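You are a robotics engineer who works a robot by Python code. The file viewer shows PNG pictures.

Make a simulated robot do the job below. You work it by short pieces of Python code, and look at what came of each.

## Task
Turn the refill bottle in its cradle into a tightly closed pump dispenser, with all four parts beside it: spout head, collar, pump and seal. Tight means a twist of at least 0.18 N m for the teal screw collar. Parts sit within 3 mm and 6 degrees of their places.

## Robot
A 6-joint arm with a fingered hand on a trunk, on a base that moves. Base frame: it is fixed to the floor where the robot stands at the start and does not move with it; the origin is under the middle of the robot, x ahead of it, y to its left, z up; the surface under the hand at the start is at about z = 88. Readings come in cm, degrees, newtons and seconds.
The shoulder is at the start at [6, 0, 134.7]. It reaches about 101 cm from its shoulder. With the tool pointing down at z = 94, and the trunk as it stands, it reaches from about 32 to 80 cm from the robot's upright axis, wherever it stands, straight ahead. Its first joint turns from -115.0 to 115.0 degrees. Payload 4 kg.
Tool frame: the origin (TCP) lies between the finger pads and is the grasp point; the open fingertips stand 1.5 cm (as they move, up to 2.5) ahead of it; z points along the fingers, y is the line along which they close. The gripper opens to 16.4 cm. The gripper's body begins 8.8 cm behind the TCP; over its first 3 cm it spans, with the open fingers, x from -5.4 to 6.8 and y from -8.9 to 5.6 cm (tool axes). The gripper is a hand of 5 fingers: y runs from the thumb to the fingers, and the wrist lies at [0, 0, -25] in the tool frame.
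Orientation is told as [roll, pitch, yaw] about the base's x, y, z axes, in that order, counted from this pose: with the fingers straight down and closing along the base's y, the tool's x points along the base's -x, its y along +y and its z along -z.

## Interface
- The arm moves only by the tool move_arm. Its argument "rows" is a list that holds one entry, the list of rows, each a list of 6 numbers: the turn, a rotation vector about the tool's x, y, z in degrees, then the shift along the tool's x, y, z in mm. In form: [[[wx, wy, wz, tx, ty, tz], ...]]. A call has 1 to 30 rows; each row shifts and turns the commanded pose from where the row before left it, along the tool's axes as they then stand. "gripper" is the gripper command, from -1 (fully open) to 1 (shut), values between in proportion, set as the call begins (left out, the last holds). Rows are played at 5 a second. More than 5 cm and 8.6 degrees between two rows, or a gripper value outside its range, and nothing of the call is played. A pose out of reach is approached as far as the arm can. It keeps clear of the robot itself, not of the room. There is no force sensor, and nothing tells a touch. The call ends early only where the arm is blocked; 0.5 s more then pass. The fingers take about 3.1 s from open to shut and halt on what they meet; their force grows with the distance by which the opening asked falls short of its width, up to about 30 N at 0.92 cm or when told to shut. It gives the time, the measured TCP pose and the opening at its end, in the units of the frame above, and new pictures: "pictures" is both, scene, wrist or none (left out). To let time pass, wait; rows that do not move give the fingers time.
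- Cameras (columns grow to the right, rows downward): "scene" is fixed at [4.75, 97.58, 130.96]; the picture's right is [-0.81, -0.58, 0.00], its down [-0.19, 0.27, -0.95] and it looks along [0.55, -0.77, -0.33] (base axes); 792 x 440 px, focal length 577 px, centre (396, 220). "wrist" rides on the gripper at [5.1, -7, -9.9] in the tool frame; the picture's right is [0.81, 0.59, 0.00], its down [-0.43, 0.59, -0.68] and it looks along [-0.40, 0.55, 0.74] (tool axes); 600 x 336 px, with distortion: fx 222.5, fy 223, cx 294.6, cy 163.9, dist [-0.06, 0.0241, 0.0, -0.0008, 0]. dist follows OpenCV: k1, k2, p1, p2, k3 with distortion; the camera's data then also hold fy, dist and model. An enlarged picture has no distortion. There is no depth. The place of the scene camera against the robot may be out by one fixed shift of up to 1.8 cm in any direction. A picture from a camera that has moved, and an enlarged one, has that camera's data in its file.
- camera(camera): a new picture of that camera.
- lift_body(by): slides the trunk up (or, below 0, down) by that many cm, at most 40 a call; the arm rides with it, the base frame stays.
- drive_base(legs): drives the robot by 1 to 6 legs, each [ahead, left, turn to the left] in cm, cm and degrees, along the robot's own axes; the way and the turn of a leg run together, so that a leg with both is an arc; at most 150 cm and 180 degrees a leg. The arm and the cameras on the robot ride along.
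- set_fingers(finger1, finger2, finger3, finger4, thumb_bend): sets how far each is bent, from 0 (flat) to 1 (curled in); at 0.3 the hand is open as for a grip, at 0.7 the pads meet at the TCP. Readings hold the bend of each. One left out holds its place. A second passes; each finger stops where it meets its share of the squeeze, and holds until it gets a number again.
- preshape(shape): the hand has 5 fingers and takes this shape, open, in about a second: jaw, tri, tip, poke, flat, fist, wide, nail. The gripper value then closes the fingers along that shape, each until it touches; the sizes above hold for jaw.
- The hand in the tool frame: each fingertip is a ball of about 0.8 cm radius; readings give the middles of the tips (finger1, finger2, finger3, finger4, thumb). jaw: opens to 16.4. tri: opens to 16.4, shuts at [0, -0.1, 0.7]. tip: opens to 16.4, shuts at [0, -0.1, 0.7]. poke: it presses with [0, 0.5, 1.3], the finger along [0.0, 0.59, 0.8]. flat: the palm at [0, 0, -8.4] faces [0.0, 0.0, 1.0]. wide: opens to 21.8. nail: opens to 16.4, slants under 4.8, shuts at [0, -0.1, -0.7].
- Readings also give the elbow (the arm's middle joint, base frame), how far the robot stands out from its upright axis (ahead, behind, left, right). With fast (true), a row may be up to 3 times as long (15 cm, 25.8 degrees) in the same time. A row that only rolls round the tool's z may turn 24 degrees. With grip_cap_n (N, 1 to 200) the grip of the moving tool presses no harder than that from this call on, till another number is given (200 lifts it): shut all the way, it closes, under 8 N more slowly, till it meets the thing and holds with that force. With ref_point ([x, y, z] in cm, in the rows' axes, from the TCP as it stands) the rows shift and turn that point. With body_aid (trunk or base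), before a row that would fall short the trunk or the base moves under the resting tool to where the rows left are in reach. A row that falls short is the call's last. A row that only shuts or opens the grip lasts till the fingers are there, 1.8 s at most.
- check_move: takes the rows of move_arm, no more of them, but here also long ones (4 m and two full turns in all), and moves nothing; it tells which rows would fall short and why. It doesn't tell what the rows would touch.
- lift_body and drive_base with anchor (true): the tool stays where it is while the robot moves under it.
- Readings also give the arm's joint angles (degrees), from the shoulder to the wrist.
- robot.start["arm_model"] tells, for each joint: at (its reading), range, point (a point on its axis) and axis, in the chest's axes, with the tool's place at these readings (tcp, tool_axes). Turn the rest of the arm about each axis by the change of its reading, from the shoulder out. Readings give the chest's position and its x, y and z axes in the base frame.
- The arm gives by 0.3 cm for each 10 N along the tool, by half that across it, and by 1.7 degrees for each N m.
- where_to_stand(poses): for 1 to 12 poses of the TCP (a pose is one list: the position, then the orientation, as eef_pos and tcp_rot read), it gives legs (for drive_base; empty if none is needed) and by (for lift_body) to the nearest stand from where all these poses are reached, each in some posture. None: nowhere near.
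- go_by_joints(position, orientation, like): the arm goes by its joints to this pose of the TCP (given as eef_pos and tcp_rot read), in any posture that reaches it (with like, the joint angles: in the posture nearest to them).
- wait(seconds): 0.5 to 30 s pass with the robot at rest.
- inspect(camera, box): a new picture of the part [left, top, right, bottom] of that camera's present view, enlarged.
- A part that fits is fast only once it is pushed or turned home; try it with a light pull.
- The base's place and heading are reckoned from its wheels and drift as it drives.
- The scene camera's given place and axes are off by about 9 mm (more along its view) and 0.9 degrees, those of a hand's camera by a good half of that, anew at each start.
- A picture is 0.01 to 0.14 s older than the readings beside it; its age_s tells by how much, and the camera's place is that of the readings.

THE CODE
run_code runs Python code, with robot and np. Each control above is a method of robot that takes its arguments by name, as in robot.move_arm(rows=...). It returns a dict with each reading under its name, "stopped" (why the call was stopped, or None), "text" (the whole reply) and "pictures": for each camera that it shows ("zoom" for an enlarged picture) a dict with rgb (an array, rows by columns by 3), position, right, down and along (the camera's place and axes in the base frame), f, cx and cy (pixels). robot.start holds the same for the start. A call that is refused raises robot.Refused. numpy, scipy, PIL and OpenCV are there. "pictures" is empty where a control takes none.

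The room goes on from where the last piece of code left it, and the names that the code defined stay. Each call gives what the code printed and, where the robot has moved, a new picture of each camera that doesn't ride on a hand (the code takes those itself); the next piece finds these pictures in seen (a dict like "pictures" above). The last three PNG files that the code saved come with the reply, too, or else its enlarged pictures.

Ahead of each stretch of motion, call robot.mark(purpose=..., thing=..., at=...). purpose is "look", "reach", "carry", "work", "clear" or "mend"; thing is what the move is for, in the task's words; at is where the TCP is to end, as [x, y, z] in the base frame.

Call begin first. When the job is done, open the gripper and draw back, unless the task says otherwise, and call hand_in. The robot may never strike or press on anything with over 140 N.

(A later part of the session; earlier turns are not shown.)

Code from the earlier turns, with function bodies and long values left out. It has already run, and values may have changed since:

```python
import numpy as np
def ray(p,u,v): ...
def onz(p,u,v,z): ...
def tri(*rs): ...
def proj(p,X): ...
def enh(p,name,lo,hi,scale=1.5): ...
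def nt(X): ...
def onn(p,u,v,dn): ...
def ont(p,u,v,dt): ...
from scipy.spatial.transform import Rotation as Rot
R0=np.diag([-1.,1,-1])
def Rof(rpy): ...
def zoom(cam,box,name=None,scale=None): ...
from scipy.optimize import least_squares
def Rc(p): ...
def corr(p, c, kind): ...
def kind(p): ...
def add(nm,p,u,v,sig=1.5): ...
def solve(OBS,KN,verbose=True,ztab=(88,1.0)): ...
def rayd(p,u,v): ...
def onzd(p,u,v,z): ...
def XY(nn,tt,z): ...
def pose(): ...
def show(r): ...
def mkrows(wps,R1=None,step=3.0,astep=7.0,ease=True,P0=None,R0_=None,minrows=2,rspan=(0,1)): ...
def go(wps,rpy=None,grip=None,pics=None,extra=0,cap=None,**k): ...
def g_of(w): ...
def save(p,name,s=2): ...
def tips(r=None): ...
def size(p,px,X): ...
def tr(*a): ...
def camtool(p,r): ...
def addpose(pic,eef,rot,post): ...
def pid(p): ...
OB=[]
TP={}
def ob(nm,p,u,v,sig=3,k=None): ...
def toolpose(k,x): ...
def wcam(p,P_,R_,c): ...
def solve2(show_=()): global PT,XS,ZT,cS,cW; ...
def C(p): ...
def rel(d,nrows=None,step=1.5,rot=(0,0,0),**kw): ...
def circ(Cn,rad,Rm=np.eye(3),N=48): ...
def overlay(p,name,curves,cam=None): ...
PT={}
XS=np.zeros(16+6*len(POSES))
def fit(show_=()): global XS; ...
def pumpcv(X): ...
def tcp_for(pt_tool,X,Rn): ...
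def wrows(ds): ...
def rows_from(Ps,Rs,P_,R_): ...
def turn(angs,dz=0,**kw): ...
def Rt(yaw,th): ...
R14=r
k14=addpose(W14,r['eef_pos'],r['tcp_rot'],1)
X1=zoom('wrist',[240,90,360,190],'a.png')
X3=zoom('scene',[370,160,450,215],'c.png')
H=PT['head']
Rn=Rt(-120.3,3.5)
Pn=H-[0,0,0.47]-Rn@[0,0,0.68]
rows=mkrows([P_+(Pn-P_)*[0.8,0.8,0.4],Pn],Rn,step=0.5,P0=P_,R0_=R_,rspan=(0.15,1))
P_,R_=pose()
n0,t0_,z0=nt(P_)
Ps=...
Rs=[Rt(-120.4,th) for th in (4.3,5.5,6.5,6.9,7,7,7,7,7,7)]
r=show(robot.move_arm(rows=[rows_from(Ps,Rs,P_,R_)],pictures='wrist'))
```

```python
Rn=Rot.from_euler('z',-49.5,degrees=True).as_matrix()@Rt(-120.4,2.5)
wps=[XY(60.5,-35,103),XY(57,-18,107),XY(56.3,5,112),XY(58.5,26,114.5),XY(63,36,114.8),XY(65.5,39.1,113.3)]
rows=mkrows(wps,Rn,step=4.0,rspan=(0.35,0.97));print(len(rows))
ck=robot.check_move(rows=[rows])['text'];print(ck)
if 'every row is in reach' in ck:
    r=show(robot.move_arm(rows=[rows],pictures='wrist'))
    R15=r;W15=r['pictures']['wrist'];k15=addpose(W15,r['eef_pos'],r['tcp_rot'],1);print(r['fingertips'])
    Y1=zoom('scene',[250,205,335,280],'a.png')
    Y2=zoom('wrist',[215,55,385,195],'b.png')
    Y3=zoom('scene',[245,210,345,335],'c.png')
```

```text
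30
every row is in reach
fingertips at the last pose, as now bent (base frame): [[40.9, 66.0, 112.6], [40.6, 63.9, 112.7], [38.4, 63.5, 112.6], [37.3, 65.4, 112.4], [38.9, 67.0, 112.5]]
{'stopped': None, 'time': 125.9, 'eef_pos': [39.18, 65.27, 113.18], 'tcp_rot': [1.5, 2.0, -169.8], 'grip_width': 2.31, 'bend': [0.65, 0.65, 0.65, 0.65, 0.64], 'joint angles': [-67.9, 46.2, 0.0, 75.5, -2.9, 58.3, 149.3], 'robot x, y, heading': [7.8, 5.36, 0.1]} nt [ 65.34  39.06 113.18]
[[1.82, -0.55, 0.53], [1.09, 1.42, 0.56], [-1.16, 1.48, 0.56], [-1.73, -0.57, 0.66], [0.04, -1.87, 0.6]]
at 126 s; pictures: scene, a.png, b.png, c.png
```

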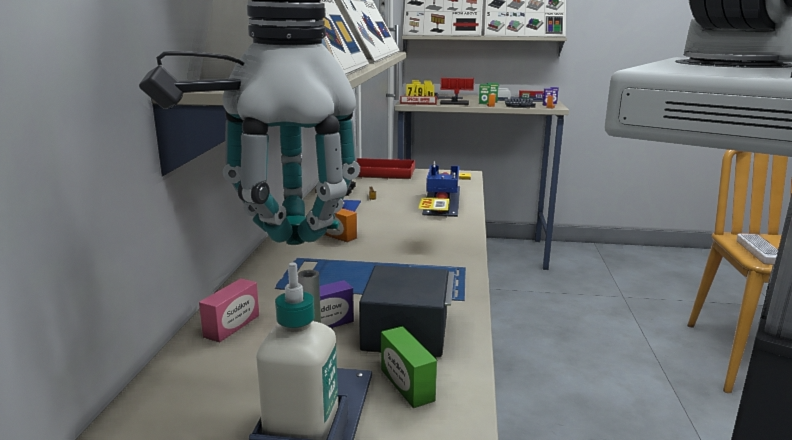

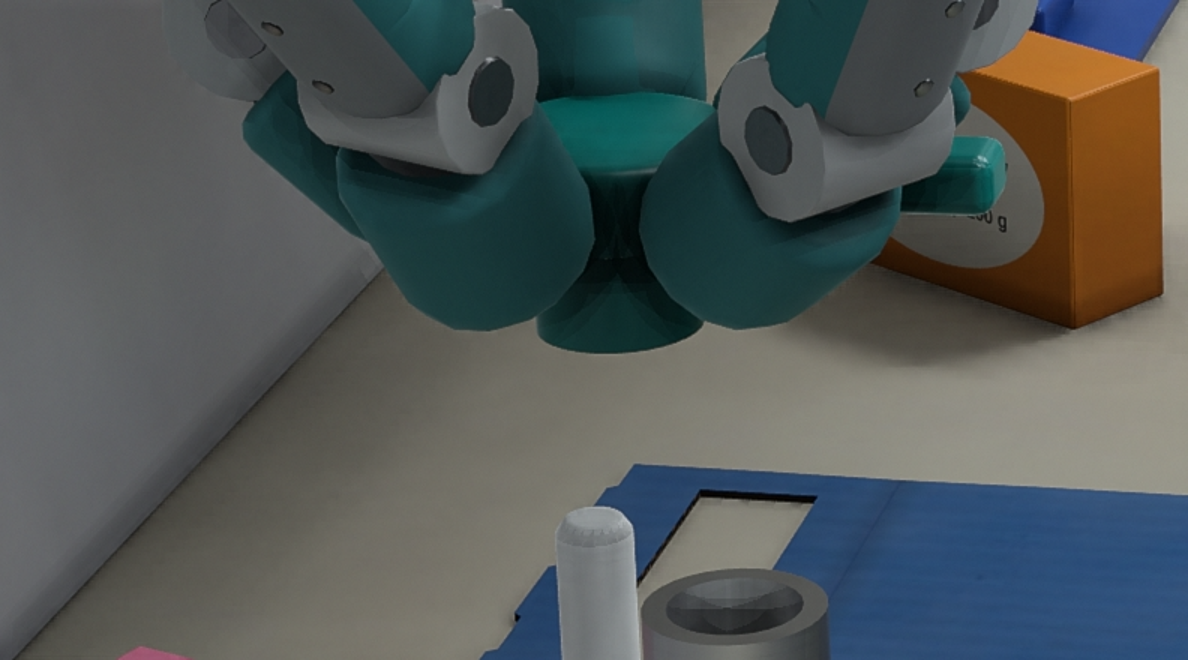

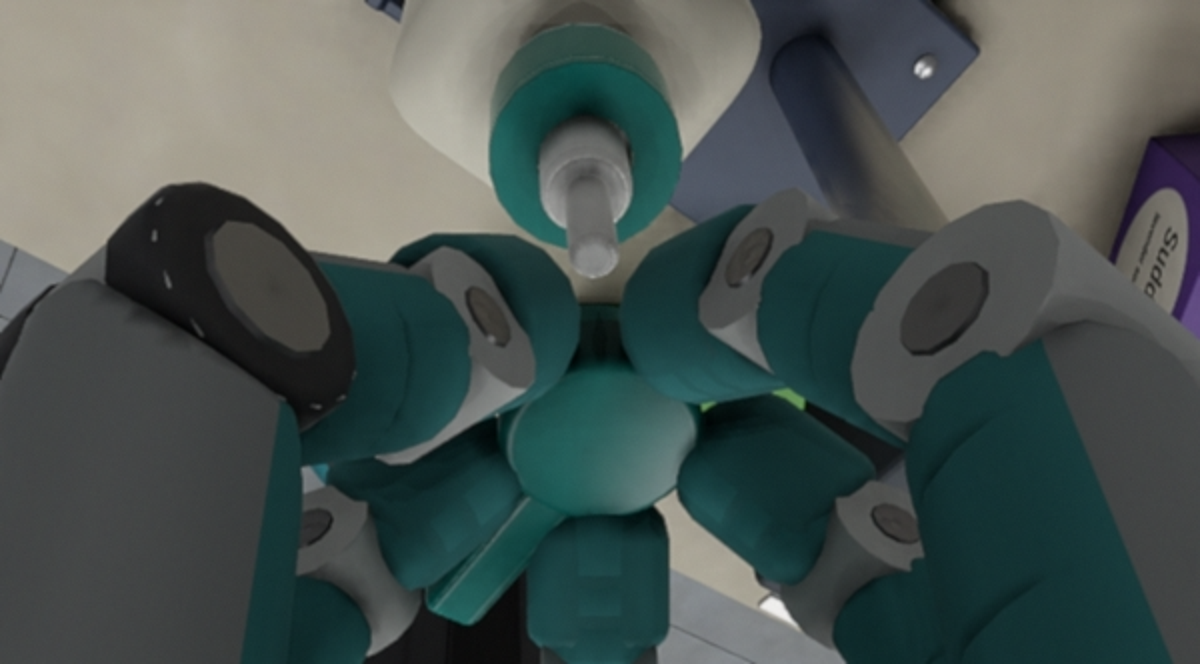

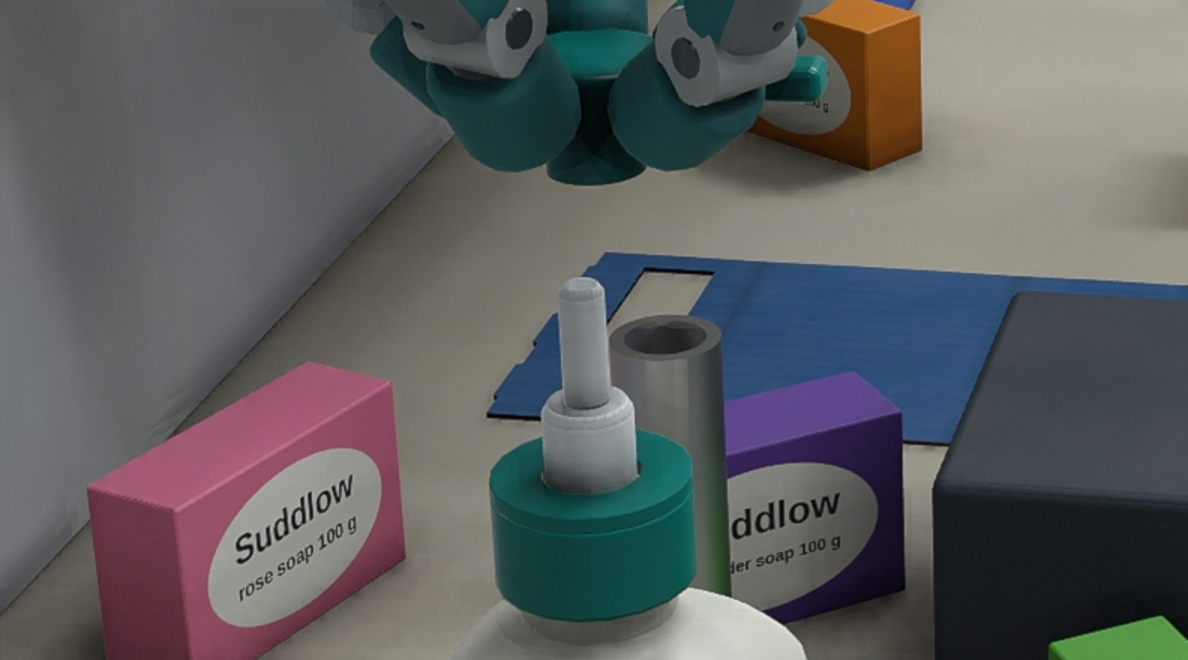

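```python
Y4=zoom('wrist',[255,85,345,190],'a.png')
TP['hh']=(np.array([0,0,0.15]),np.array([.2,.2,.2]));TP['hs']=(np.array([0,0,2.15]),np.array([.2,.2,.2]))
ob('stem',Y1,594.5,519,2);ob('stem',Y2,594,261,2);ob('colT',Y3,591,473,2);ob('colT',Y2,586,157,3)
ob('riv6',Y2,924,67,2) if False else None
ob('riv3',Y2,924,67,2)
print(proj(C(Y2),PT['riv3'])*2,proj(C(Y2),PT['riv6'])*2)
```

```text
[772.21 240.55] [921.87  66.86]
at 126 s; pictures: a.png
```

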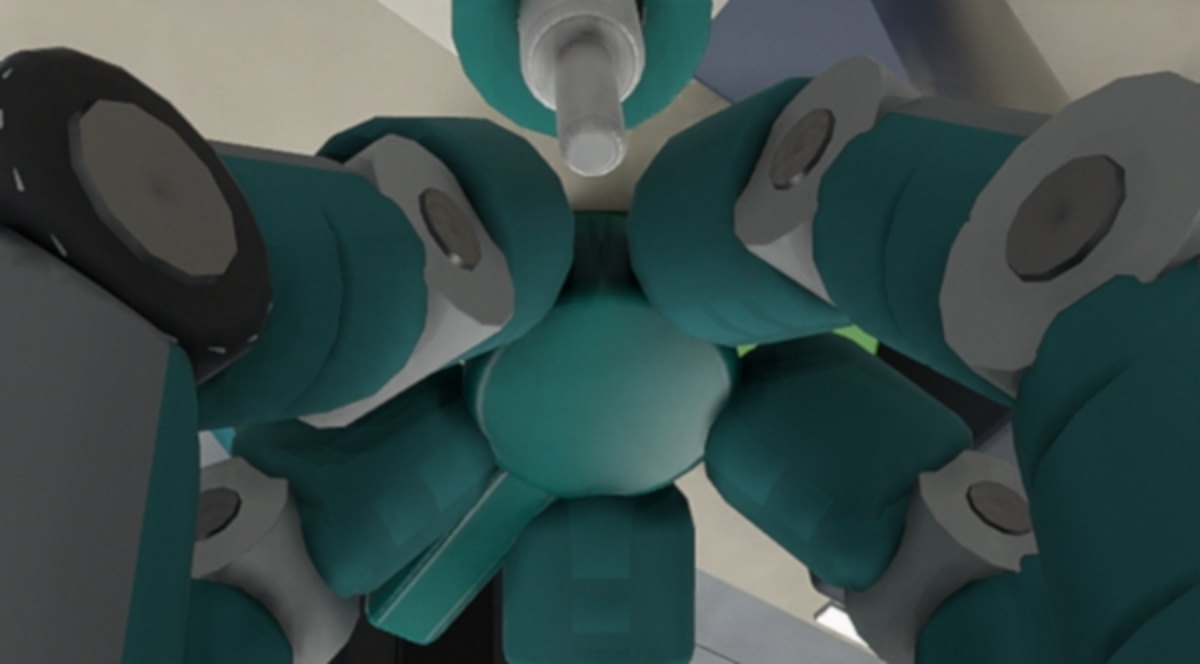

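```python
OB.pop();ob('riv6',Y2,924,67,2);ob('stem',Y4,594,152,2)
del TP['hh'],TP['hs']
fit(['stem','colT'])
P_,R_=toolpose(k15,XS);print('tool',P_,Rot.from_matrix(R_@R0).as_euler('xyz',degrees=True))
cY1,cY4=C(Y1),C(Y4)
def headcirc(x,dz,rad,N=720):
    Rm=Rot.from_rotvec([np.radians(x[3]),np.radians(x[4]),0]).as_matrix()
    return circ(x[:3]+Rm@[0,0,-dz],rad,Rm,N)
def projN(q,Xs):
    D=Xs-q['position'];z=D@q['along'];return np.c_[q['cx']+q['f']*(D@q['right'])/z,q['cy']+q.get('fy',q['f'])*(D@q['down'])/z]
E=[(cY1,1.5,2.0,0.8,[(537,329),(560,346),(610,353),(670,345),(704,322)]),(cY1,1.5,0.04,1.25,[(560,99),(640,93),(700,101)]),(cY1,1.5,0.9,1.3,[(618,259)]),
   (cY4,2,0.08,1.3,[(540,489),(600,497),(660,488)]),(cY4,2,0.2,1.3,[(464,385),(739,385)]),(cY4,2,2.0,0.8,[(600,211)])]
def hres(x):
    r_=[]
    for q,s,dz,rad,pts in E:
        U=projN(q,headcirc(x,dz,rad))*s;c0=U.mean(0)
        for p_ in pts:
            i=np.argmin(np.linalg.norm(U-p_,axis=1));tg=U[(i+1)%len(U)]-U[i-1];nn=np.array([tg[1],-tg[0]])/np.linalg.norm(tg);r_.append((np.array(p_)-U[i])@nn/2)
    return np.r_[r_,x[3:]/1.5]
s=least_squares(hres,np.r_[P_+R_@[0,0,0.15],0,0],diff_step=None,x_scale=[.1,.1,.1,1,1]);xh=s.x;print(xh,s.fun,np.sqrt(np.diag(np.linalg.inv(s.jac.T@s.jac))))
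sock=headcirc(xh,2.0,0.8).mean(0);print('socket',sock,'stem',PT['stem'],'d',PT['stem']-sock)
cv=[(headcirc(xh,2.0,0.8,40),(255,255,0)),(headcirc(xh,0.05,1.28,40),(255,0,0)),(circ(PT['stem']-[0,0,.15],0.4,N=16),(0,0,255))]
overlay(Y1,'a.png',cv);overlay(Y4,'b.png',cv)
```

```text
cost 45.003736797716805 531 S [-0.22  0.15 -0.51 -0.38  1.61 -1.3 ] W [-0.11 -0.22  0.36 -0.32  0.37 -0.17] ztab 88.27360407504497 drive [0.03 0.05 0.02]
stem [ 39.48  65.45 108.74] [ 65.69  39.07 108.74] [0.06 0.07 0.08]
colT [ 39.54  65.43 105.11] [ 65.73  39.03 105.11] [0.08 0.08 0.1 ]
tool [ 39.14  65.22 113.18] [   1.48    2.1  -169.82]
[ 39.19  65.23 112.94  -0.63  -0.54] [-1.86 -1.91 -2.   -2.62 -3.12 -1.45 -1.58 -1.94  2.8  -1.09 -0.28 -1.84
 -1.33 -1.82 -3.86 -0.42 -0.36] [0.02 0.03 0.01 0.85 0.86]
socket [ 39.21  65.21 110.94] stem [ 39.48  65.45 108.74] d [ 0.27  0.24 -2.2 ]
at 126 s; pictures: a.png, b.png
```

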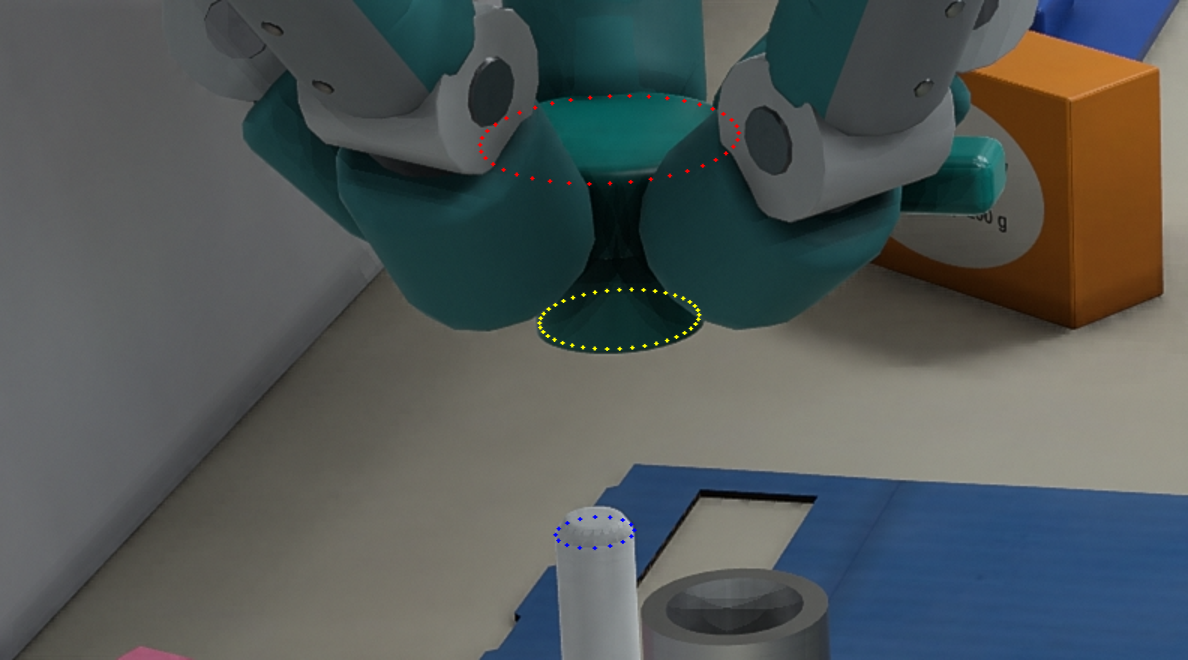

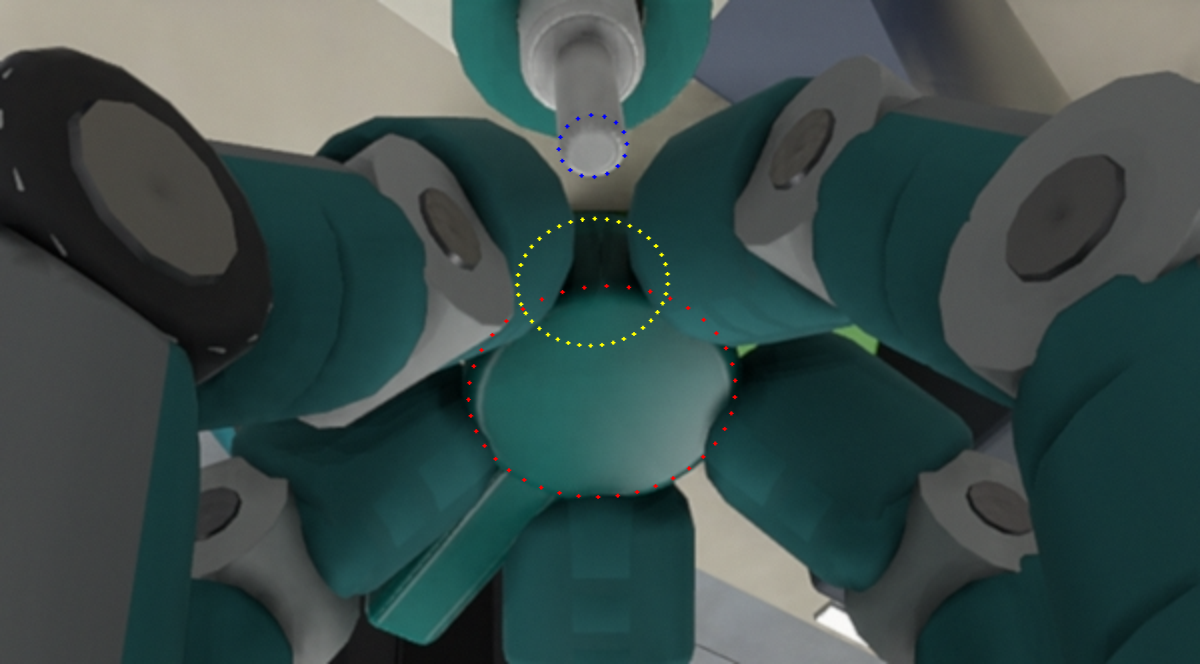

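```python
ds=[[0.08,0.07,-0.3],[0.12,0.11,-0.6],[0.07,0.06,-0.55],[0,0,-0.3]]
r=show(robot.move_arm(rows=[wrows(ds)],pictures='wrist'))
R16=r;W16=r['pictures']['wrist'];k16=addpose(W16,r['eef_pos'],r['tcp_rot'],1)
Y5=zoom('scene',[258,228,330,288],'a.png')
Y6=zoom('wrist',[255,65,345,190],'b.png')
```

```text
{'stopped': None, 'time': 127.0, 'eef_pos': [39.56, 65.39, 111.46], 'tcp_rot': [1.5, 2.0, -169.8], 'grip_width': 2.28, 'bend': [0.65, 0.65, 0.65, 0.65, 0.64], 'joint angles': [-67.7, 48.1, 0.0, 74.7, -3.0, 57.2, 149.1], 'robot x, y, heading': [7.8, 5.36, 0.1]} nt [ 65.73  38.99 111.46]
at 127 s; pictures: scene, a.png, b.png
```

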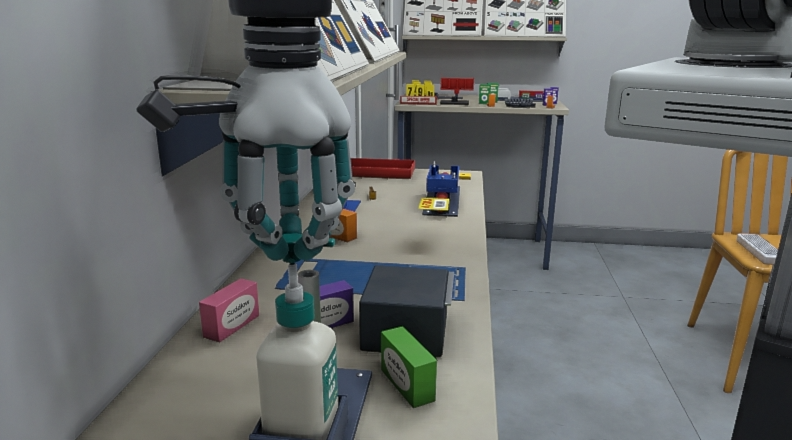

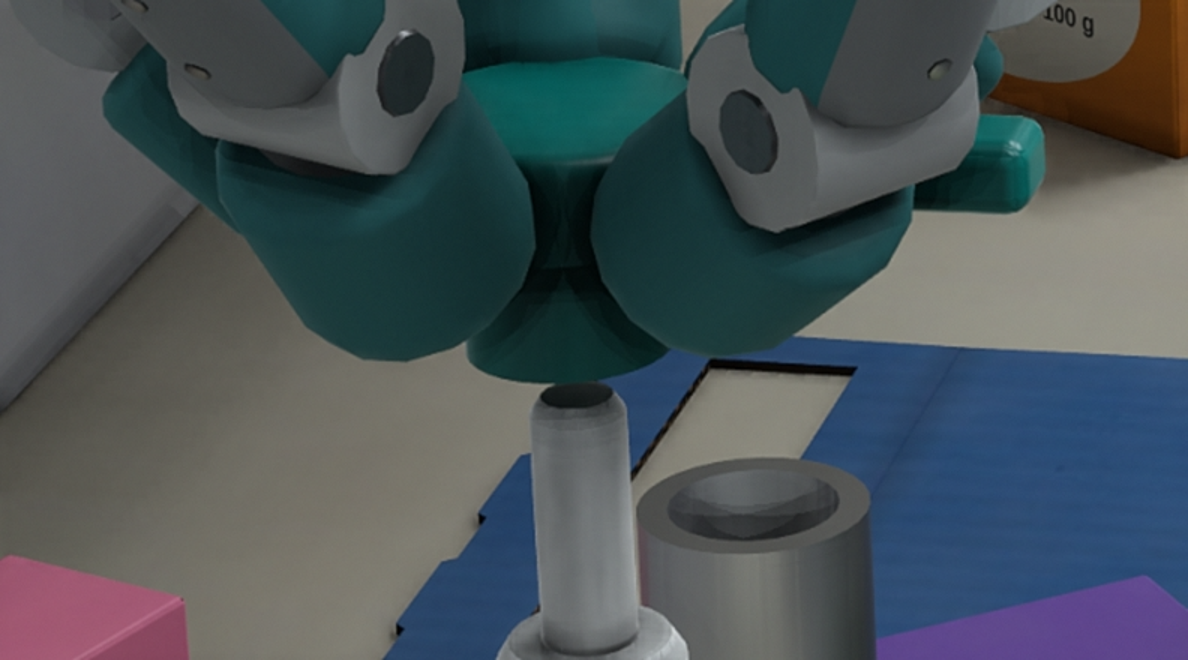

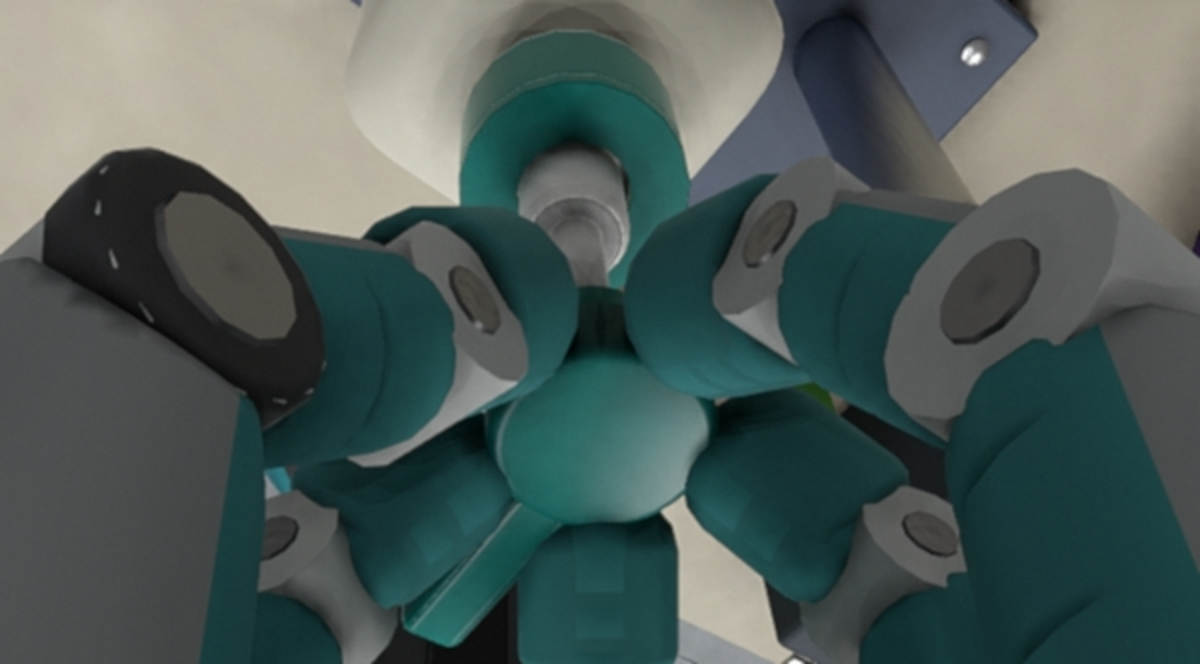

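```python
P15,R15m=toolpose(k15,XS)
hs_tool=R15m.T@(headcirc(xh,2.06,0.8).mean(0)-P15);print(hs_tool)
TP['hs']=(hs_tool,np.array([.02,.02,.04]))
ob('hs',Y1,620.5,324,2,k15);ob('hs',Y5,569,344,2,k16);ob('stem',Y5,577,396,2)
ob('colT',Y6,575,193,2.5);ob('riv6',Y6,974,52,2)
ob('pbase',Y6,577,236,3);ob('pbase',Y4,582,58,3);ob('pbase',Y3,587,401,2)
fit(['stem','colT','hs','pbase'])
P_,R_=toolpose(k16,XS);sock=P_+R_@PT['hs'];d=PT['stem']-sock;print('d',d,nt(d))
cv=[(circ(sock,0.82),(255,255,0)),(circ(PT['stem']-[0,0,.15],0.4,N=16),(0,0,255)),(circ(PT['pbase'],0.4,N=16),(0,0,255)),(circ(PT['colT'],1.75),(255,0,0))]
overlay(Y5,'a.png',cv);overlay(Y6,'b.png',cv)
```

```text
[-0.02 -0.03  2.29]
cost 46.66190153631349 556 S [-0.22  0.16 -0.47 -0.39  1.63 -1.32] W [-0.14 -0.21  0.37 -0.31  0.37 -0.17] ztab 88.25994636858638 drive [0.03 0.04 0.01]
stem [ 39.52  65.43 108.72] [ 65.72  39.04 108.72] [0.05 0.06 0.06]
colT [ 39.57  65.42 105.09] [ 65.76  39.01 105.09] [0.05 0.06 0.07]
hs [-0.02 -0.03  2.29] [-0.03 -0.02  2.29] [0.02 0.02 0.04]
pbase [ 39.54  65.48 106.5 ] [ 65.76  39.08 106.5 ] [0.05 0.06 0.07]
d [-0.09  0.02 -0.44] [-0.07  0.05 -0.44]
at 127 s; pictures: a.png, b.png
```

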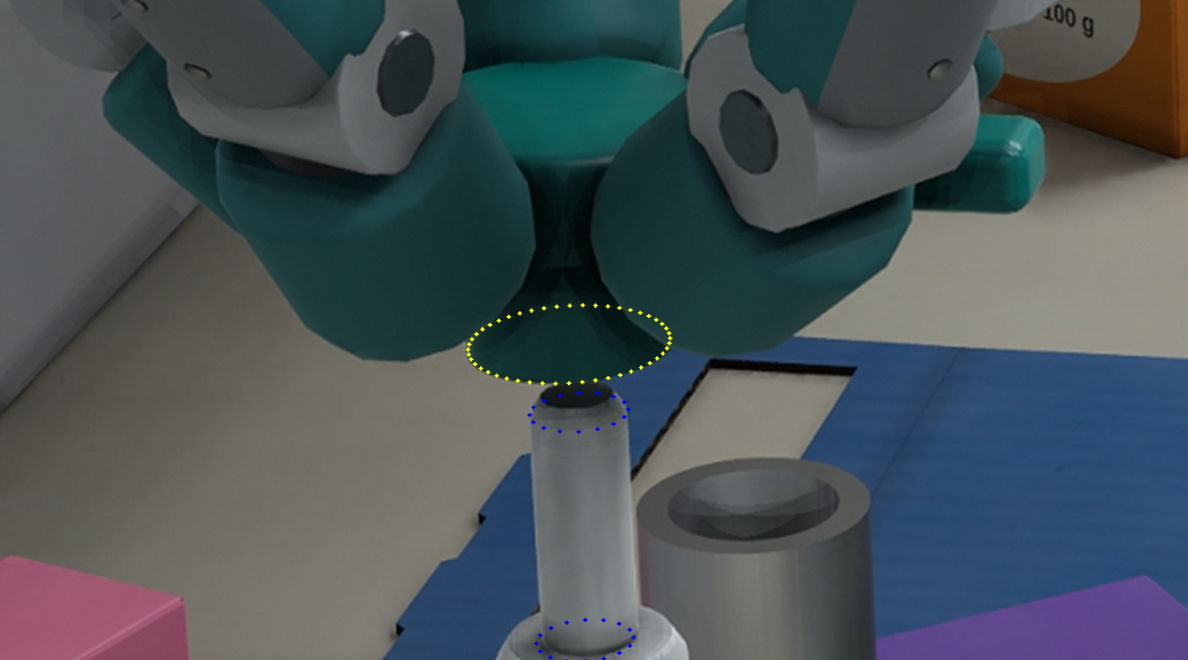

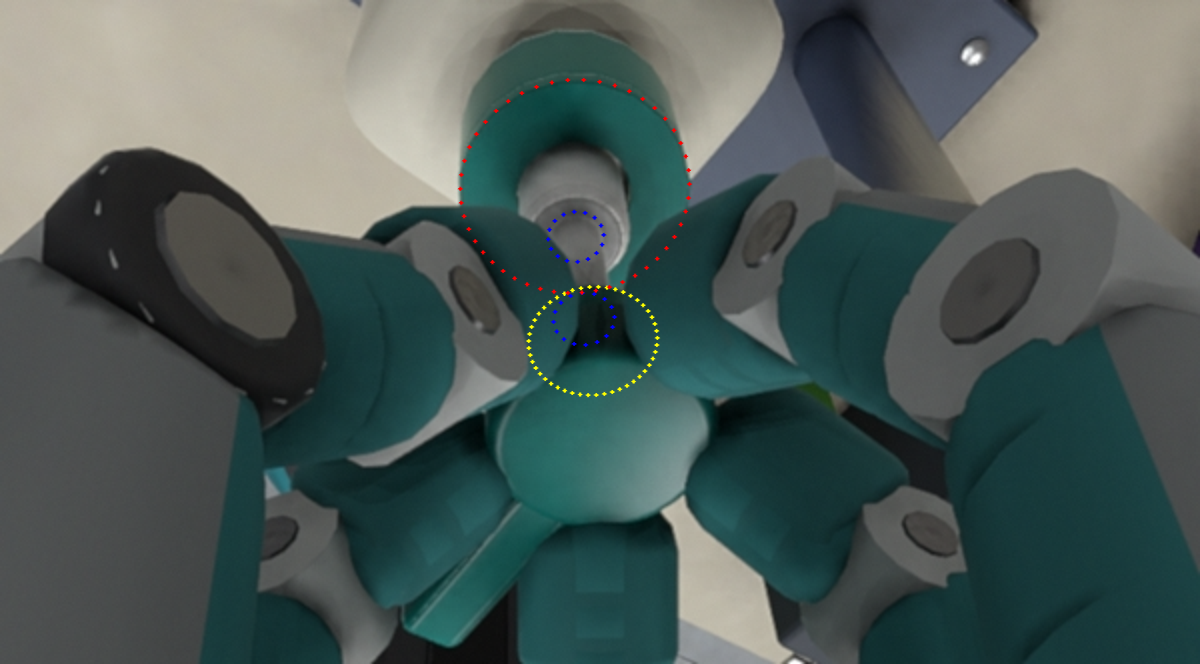

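```python
ds=[[-0.1,0.03,-0.15],[0,0,-0.2],[0,0,-0.25],[0,0,-0.25],[0,0,-0.25],[0,0,-0.2]]
r=show(robot.move_arm(rows=[wrows(ds)],pictures='wrist'));print(r['fingertips'])
Y7=zoom('scene',[258,238,330,298],'a.png')
Y8=zoom('wrist',[255,65,345,190],'b.png')
```

```text
{'stopped': None, 'time': 128.6, 'eef_pos': [39.27, 65.5, 110.12], 'tcp_rot': [1.5, 2.1, -169.7], 'grip_width': 2.31, 'bend': [0.65, 0.65, 0.65, 0.65, 0.64], 'joint angles': [-67.8, 49.2, 0.0, 74.8, -3.0, 55.9, 149.3], 'robot x, y, heading': [7.8, 5.36, 0.1]} nt [ 65.53  39.22 110.12]
[[1.82, -0.55, 0.53], [1.05, 1.51, 0.61], [-1.16, 1.48, 0.56], [-1.73, -0.57, 0.66], [0.04, -1.87, 0.6]]
at 129 s; pictures: scene, a.png, b.png
```

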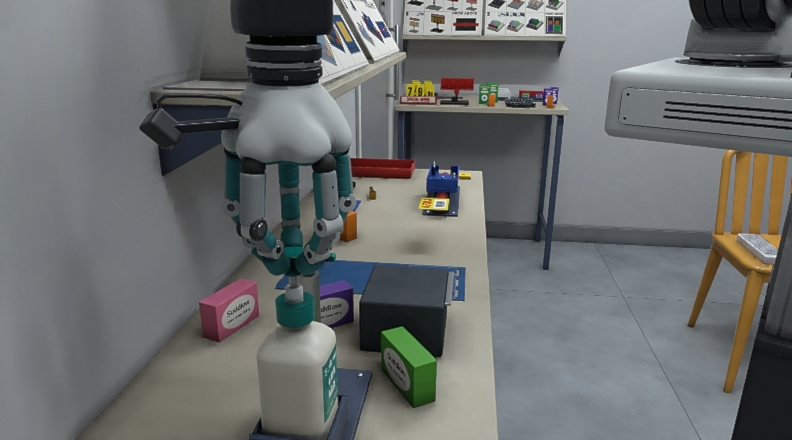

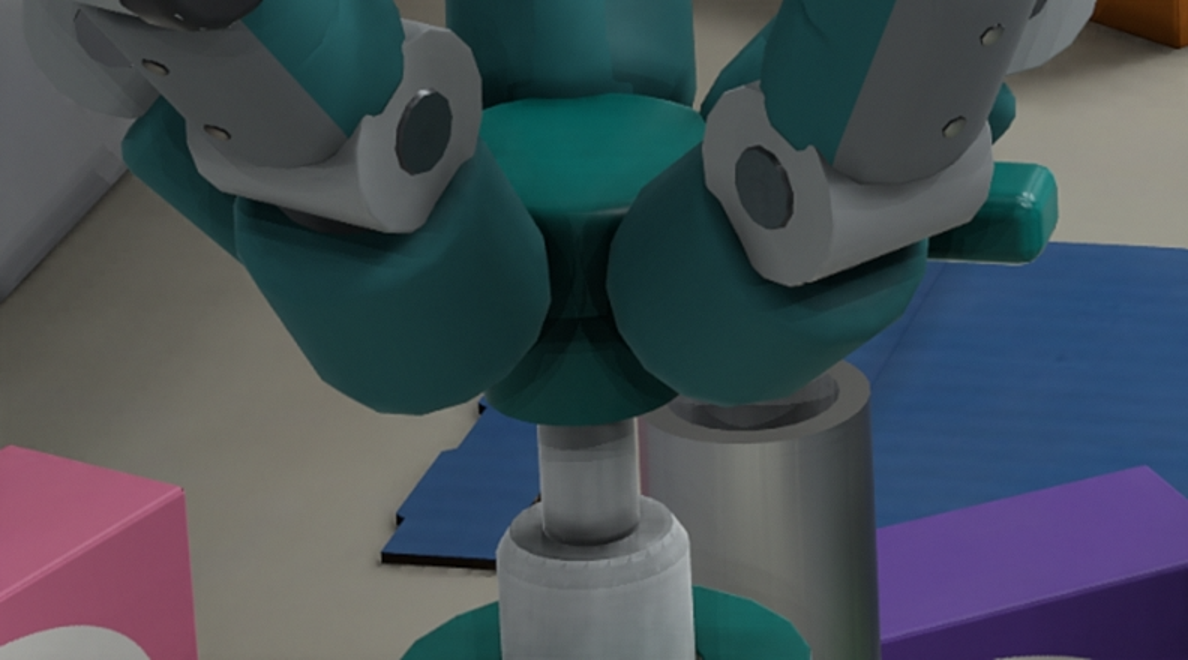

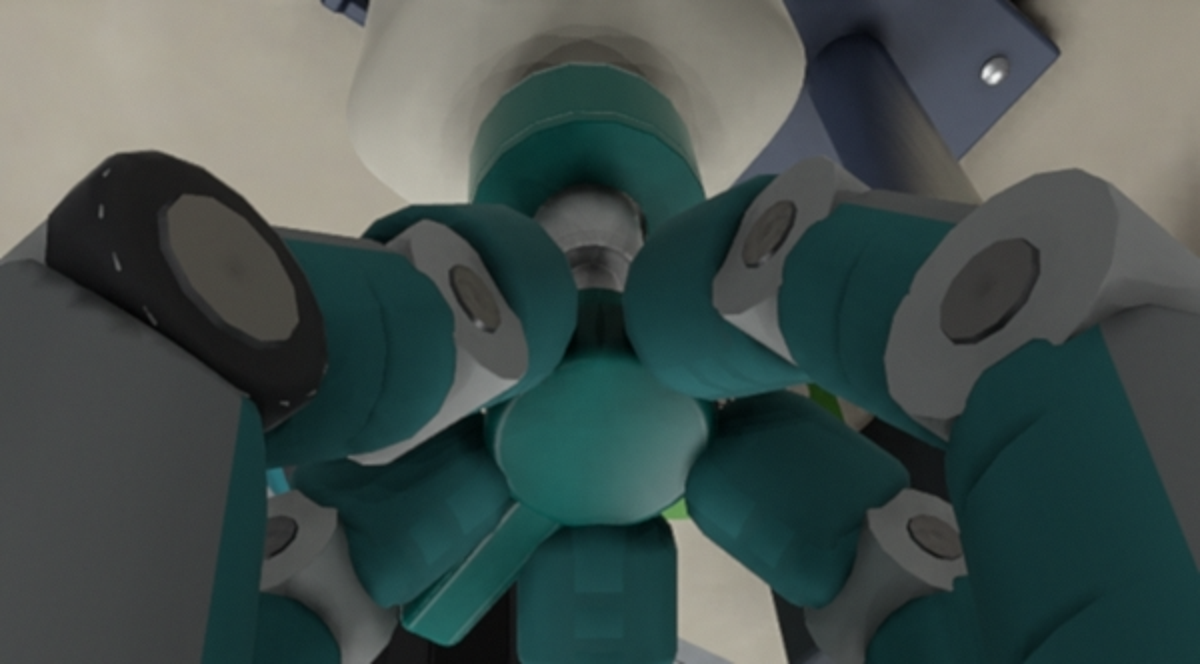

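```python
robot.mark(purpose='work',thing='spout head',at=[39.4,65.5,109.6])
ds=[[0,0,-0.15],[0,0,-0.15],[0,0,-0.15],[0,0,-0.15]]
r=show(robot.move_arm(rows=[wrows(ds)],gripper=1,grip_cap_n=12,pictures='wrist'));print(r['fingertips'])
Y9=zoom('scene',[258,238,330,298],'a.png')
Y10=zoom('wrist',[255,65,345,190],'b.png')
```

```text
{'stopped': None, 'time': 129.6, 'eef_pos': [39.36, 65.36, 109.98], 'tcp_rot': [1.4, 2.2, -169.8], 'grip_width': 2.33, 'bend': [0.65, 0.66, 0.66, 0.65, 0.64], 'joint angles': [-67.8, 49.4, 0.0, 74.9, -3.1, 55.5, 149.4], 'robot x, y, heading': [7.8, 5.36, 0.1]} nt [ 65.54  39.06 109.98]
[[1.73, -0.51, 0.56], [1.05, 1.51, 0.61], [-0.94, 1.59, 0.63], [-1.73, -0.53, 0.58], [-0.06, -1.76, 0.67]]
at 130 s; pictures: scene, a.png, b.png
```

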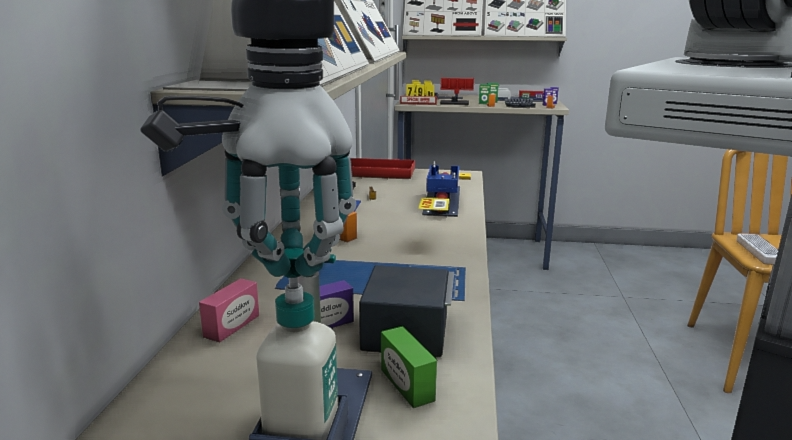

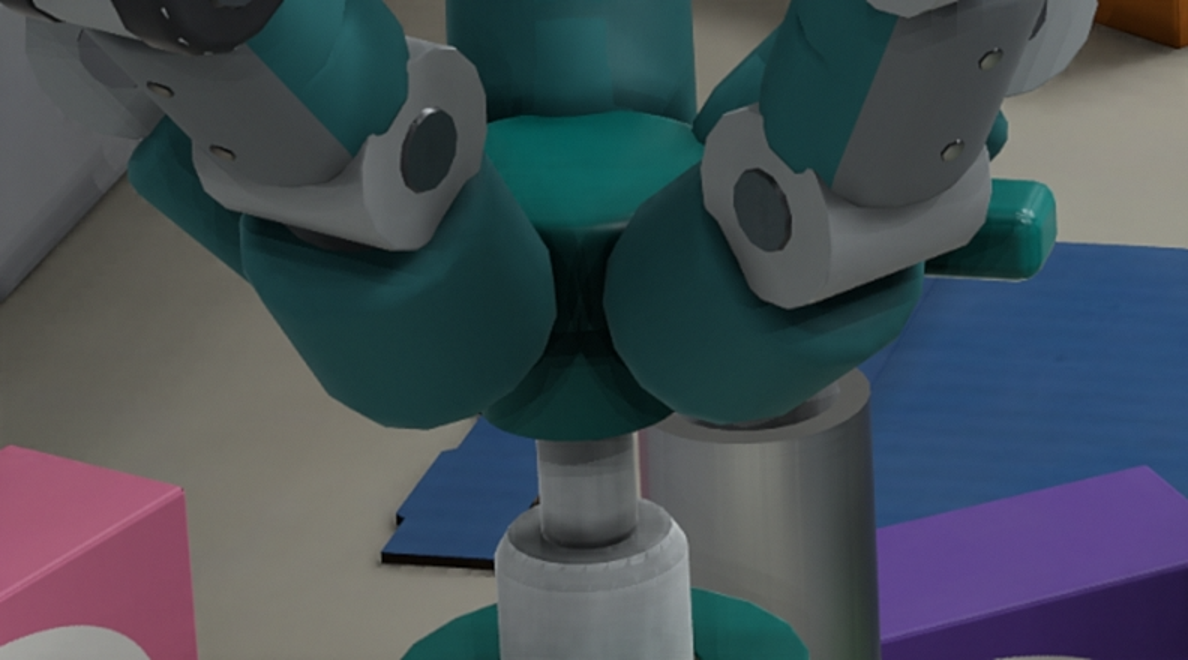

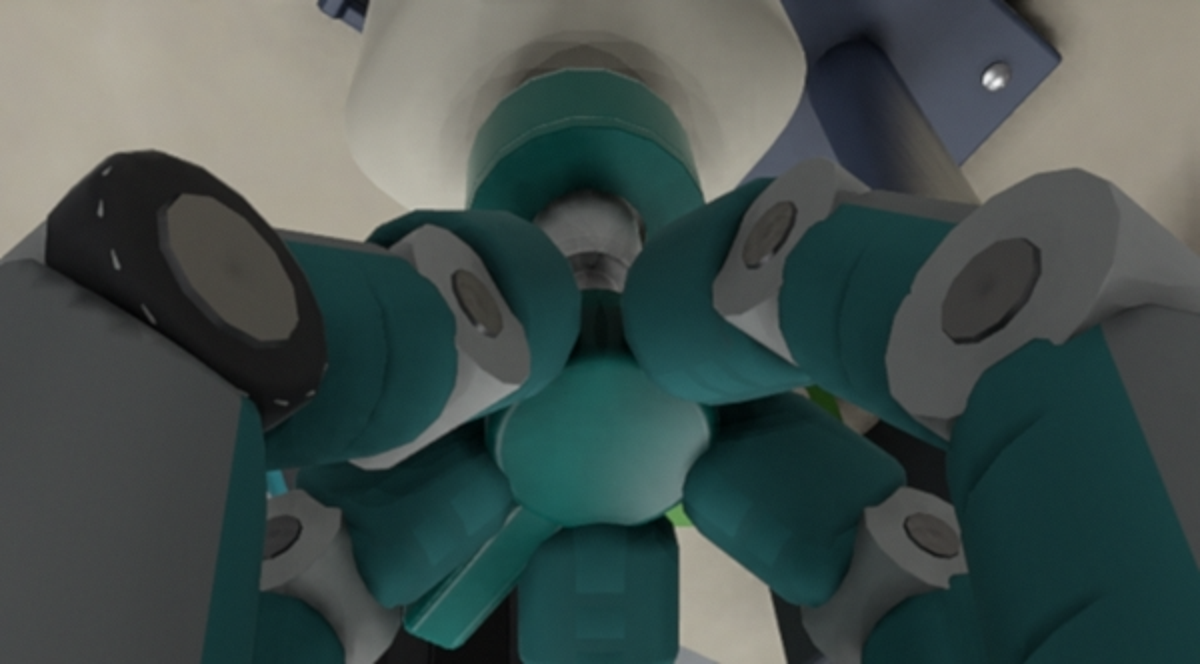

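```python
ds=[[0,0,-0.12],[0,0,-0.13],[0,0,-0.13],[0,0,-0.12]]
r=show(robot.move_arm(rows=[wrows(ds)],gripper=1,grip_cap_n=20,pictures='wrist'));print(r['fingertips'])
Y11=zoom('scene',[258,238,330,298],'a.png')
Y12=zoom('wrist',[255,65,345,190],'b.png')
```

```text
{'stopped': None, 'time': 130.6, 'eef_pos': [39.45, 65.59, 109.79], 'tcp_rot': [1.2, 2.3, -169.8], 'grip_width': 2.36, 'bend': [0.66, 0.66, 0.66, 0.66, 0.64], 'joint angles': [-67.8, 49.7, 0.0, 74.6, -3.1, 55.4, 149.5], 'robot x, y, heading': [7.8, 5.36, 0.1]} nt [ 65.73  39.22 109.79]
[[1.73, -0.51, 0.56], [1.01, 1.38, 0.51], [-0.99, 1.4, 0.58], [-1.56, -0.47, 0.61], [-0.06, -1.76, 0.67]]
at 131 s; pictures: scene, a.png, b.png
```

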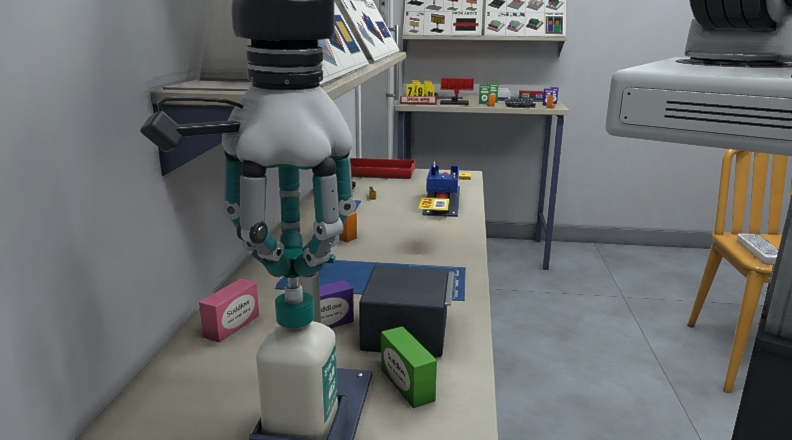

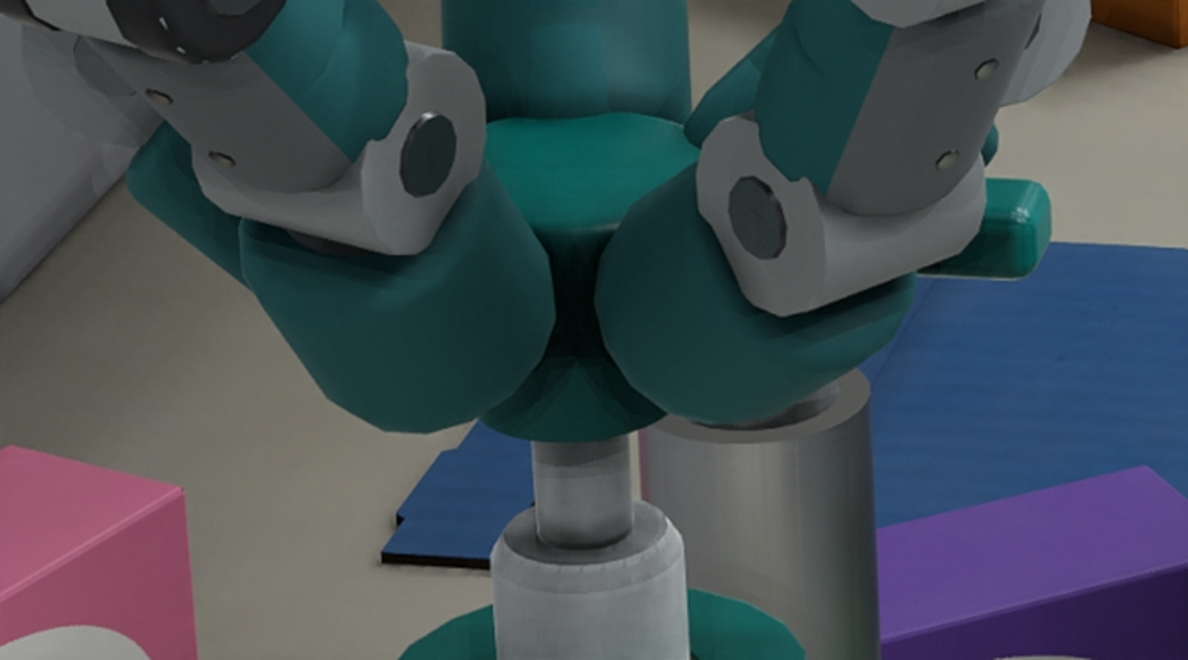

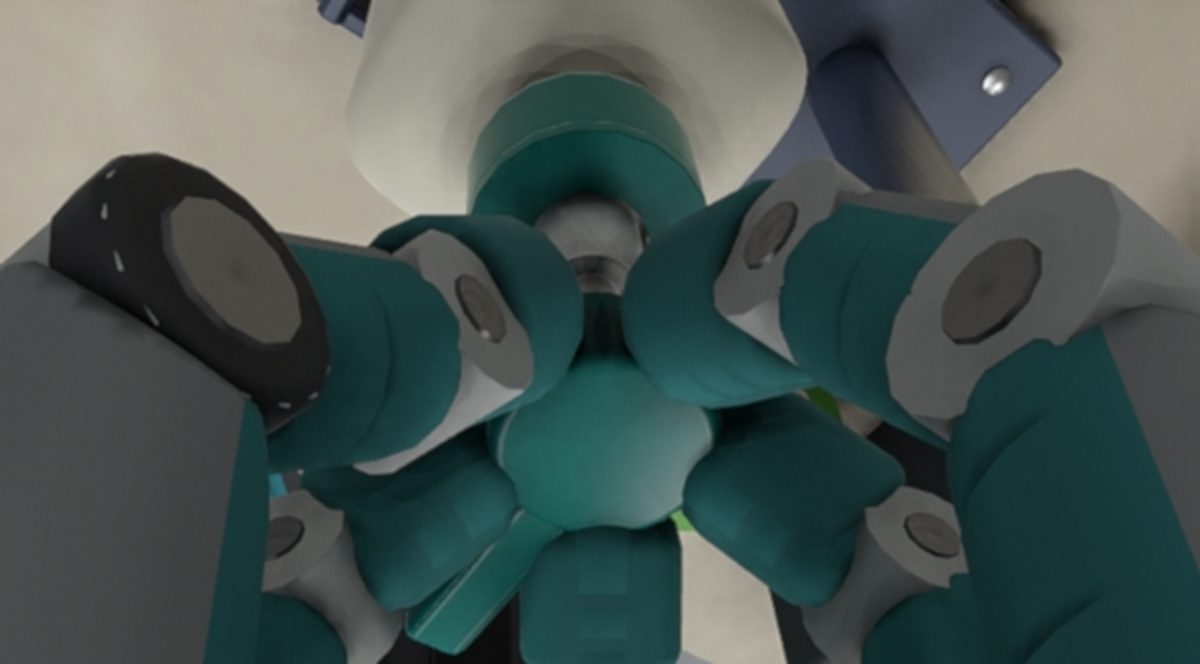

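```python
ds=[[0,0,0.3],[0,0,0.35],[0,0,0.3],[0,0,0.25]]
r=show(robot.move_arm(rows=[wrows(ds)],gripper=1,grip_cap_n=8));print(r['fingertips'])
Y13=zoom('scene',[258,238,330,298],'a.png')
Y14=zoom('scene',[230,310,380,440],'b.png')
```

```text
{'stopped': None, 'time': 131.8, 'eef_pos': [39.31, 65.34, 110.27], 'tcp_rot': [1.5, 2.0, -169.7], 'grip_width': 2.34, 'bend': [0.65, 0.65, 0.65, 0.65, 0.64], 'joint angles': [-67.8, 49.0, 0.0, 75.1, -3.0, 55.9, 149.2], 'robot x, y, heading': [7.8, 5.37, 0.1]} nt [ 65.49  39.06 110.27]
[[1.74, -0.59, 0.67], [1.09, 1.49, 0.59], [-0.95, 1.52, 0.61], [-1.74, -0.66, 0.59], [0.05, -1.93, 0.61]]
at 132 s; pictures: scene, a.png, b.png
```

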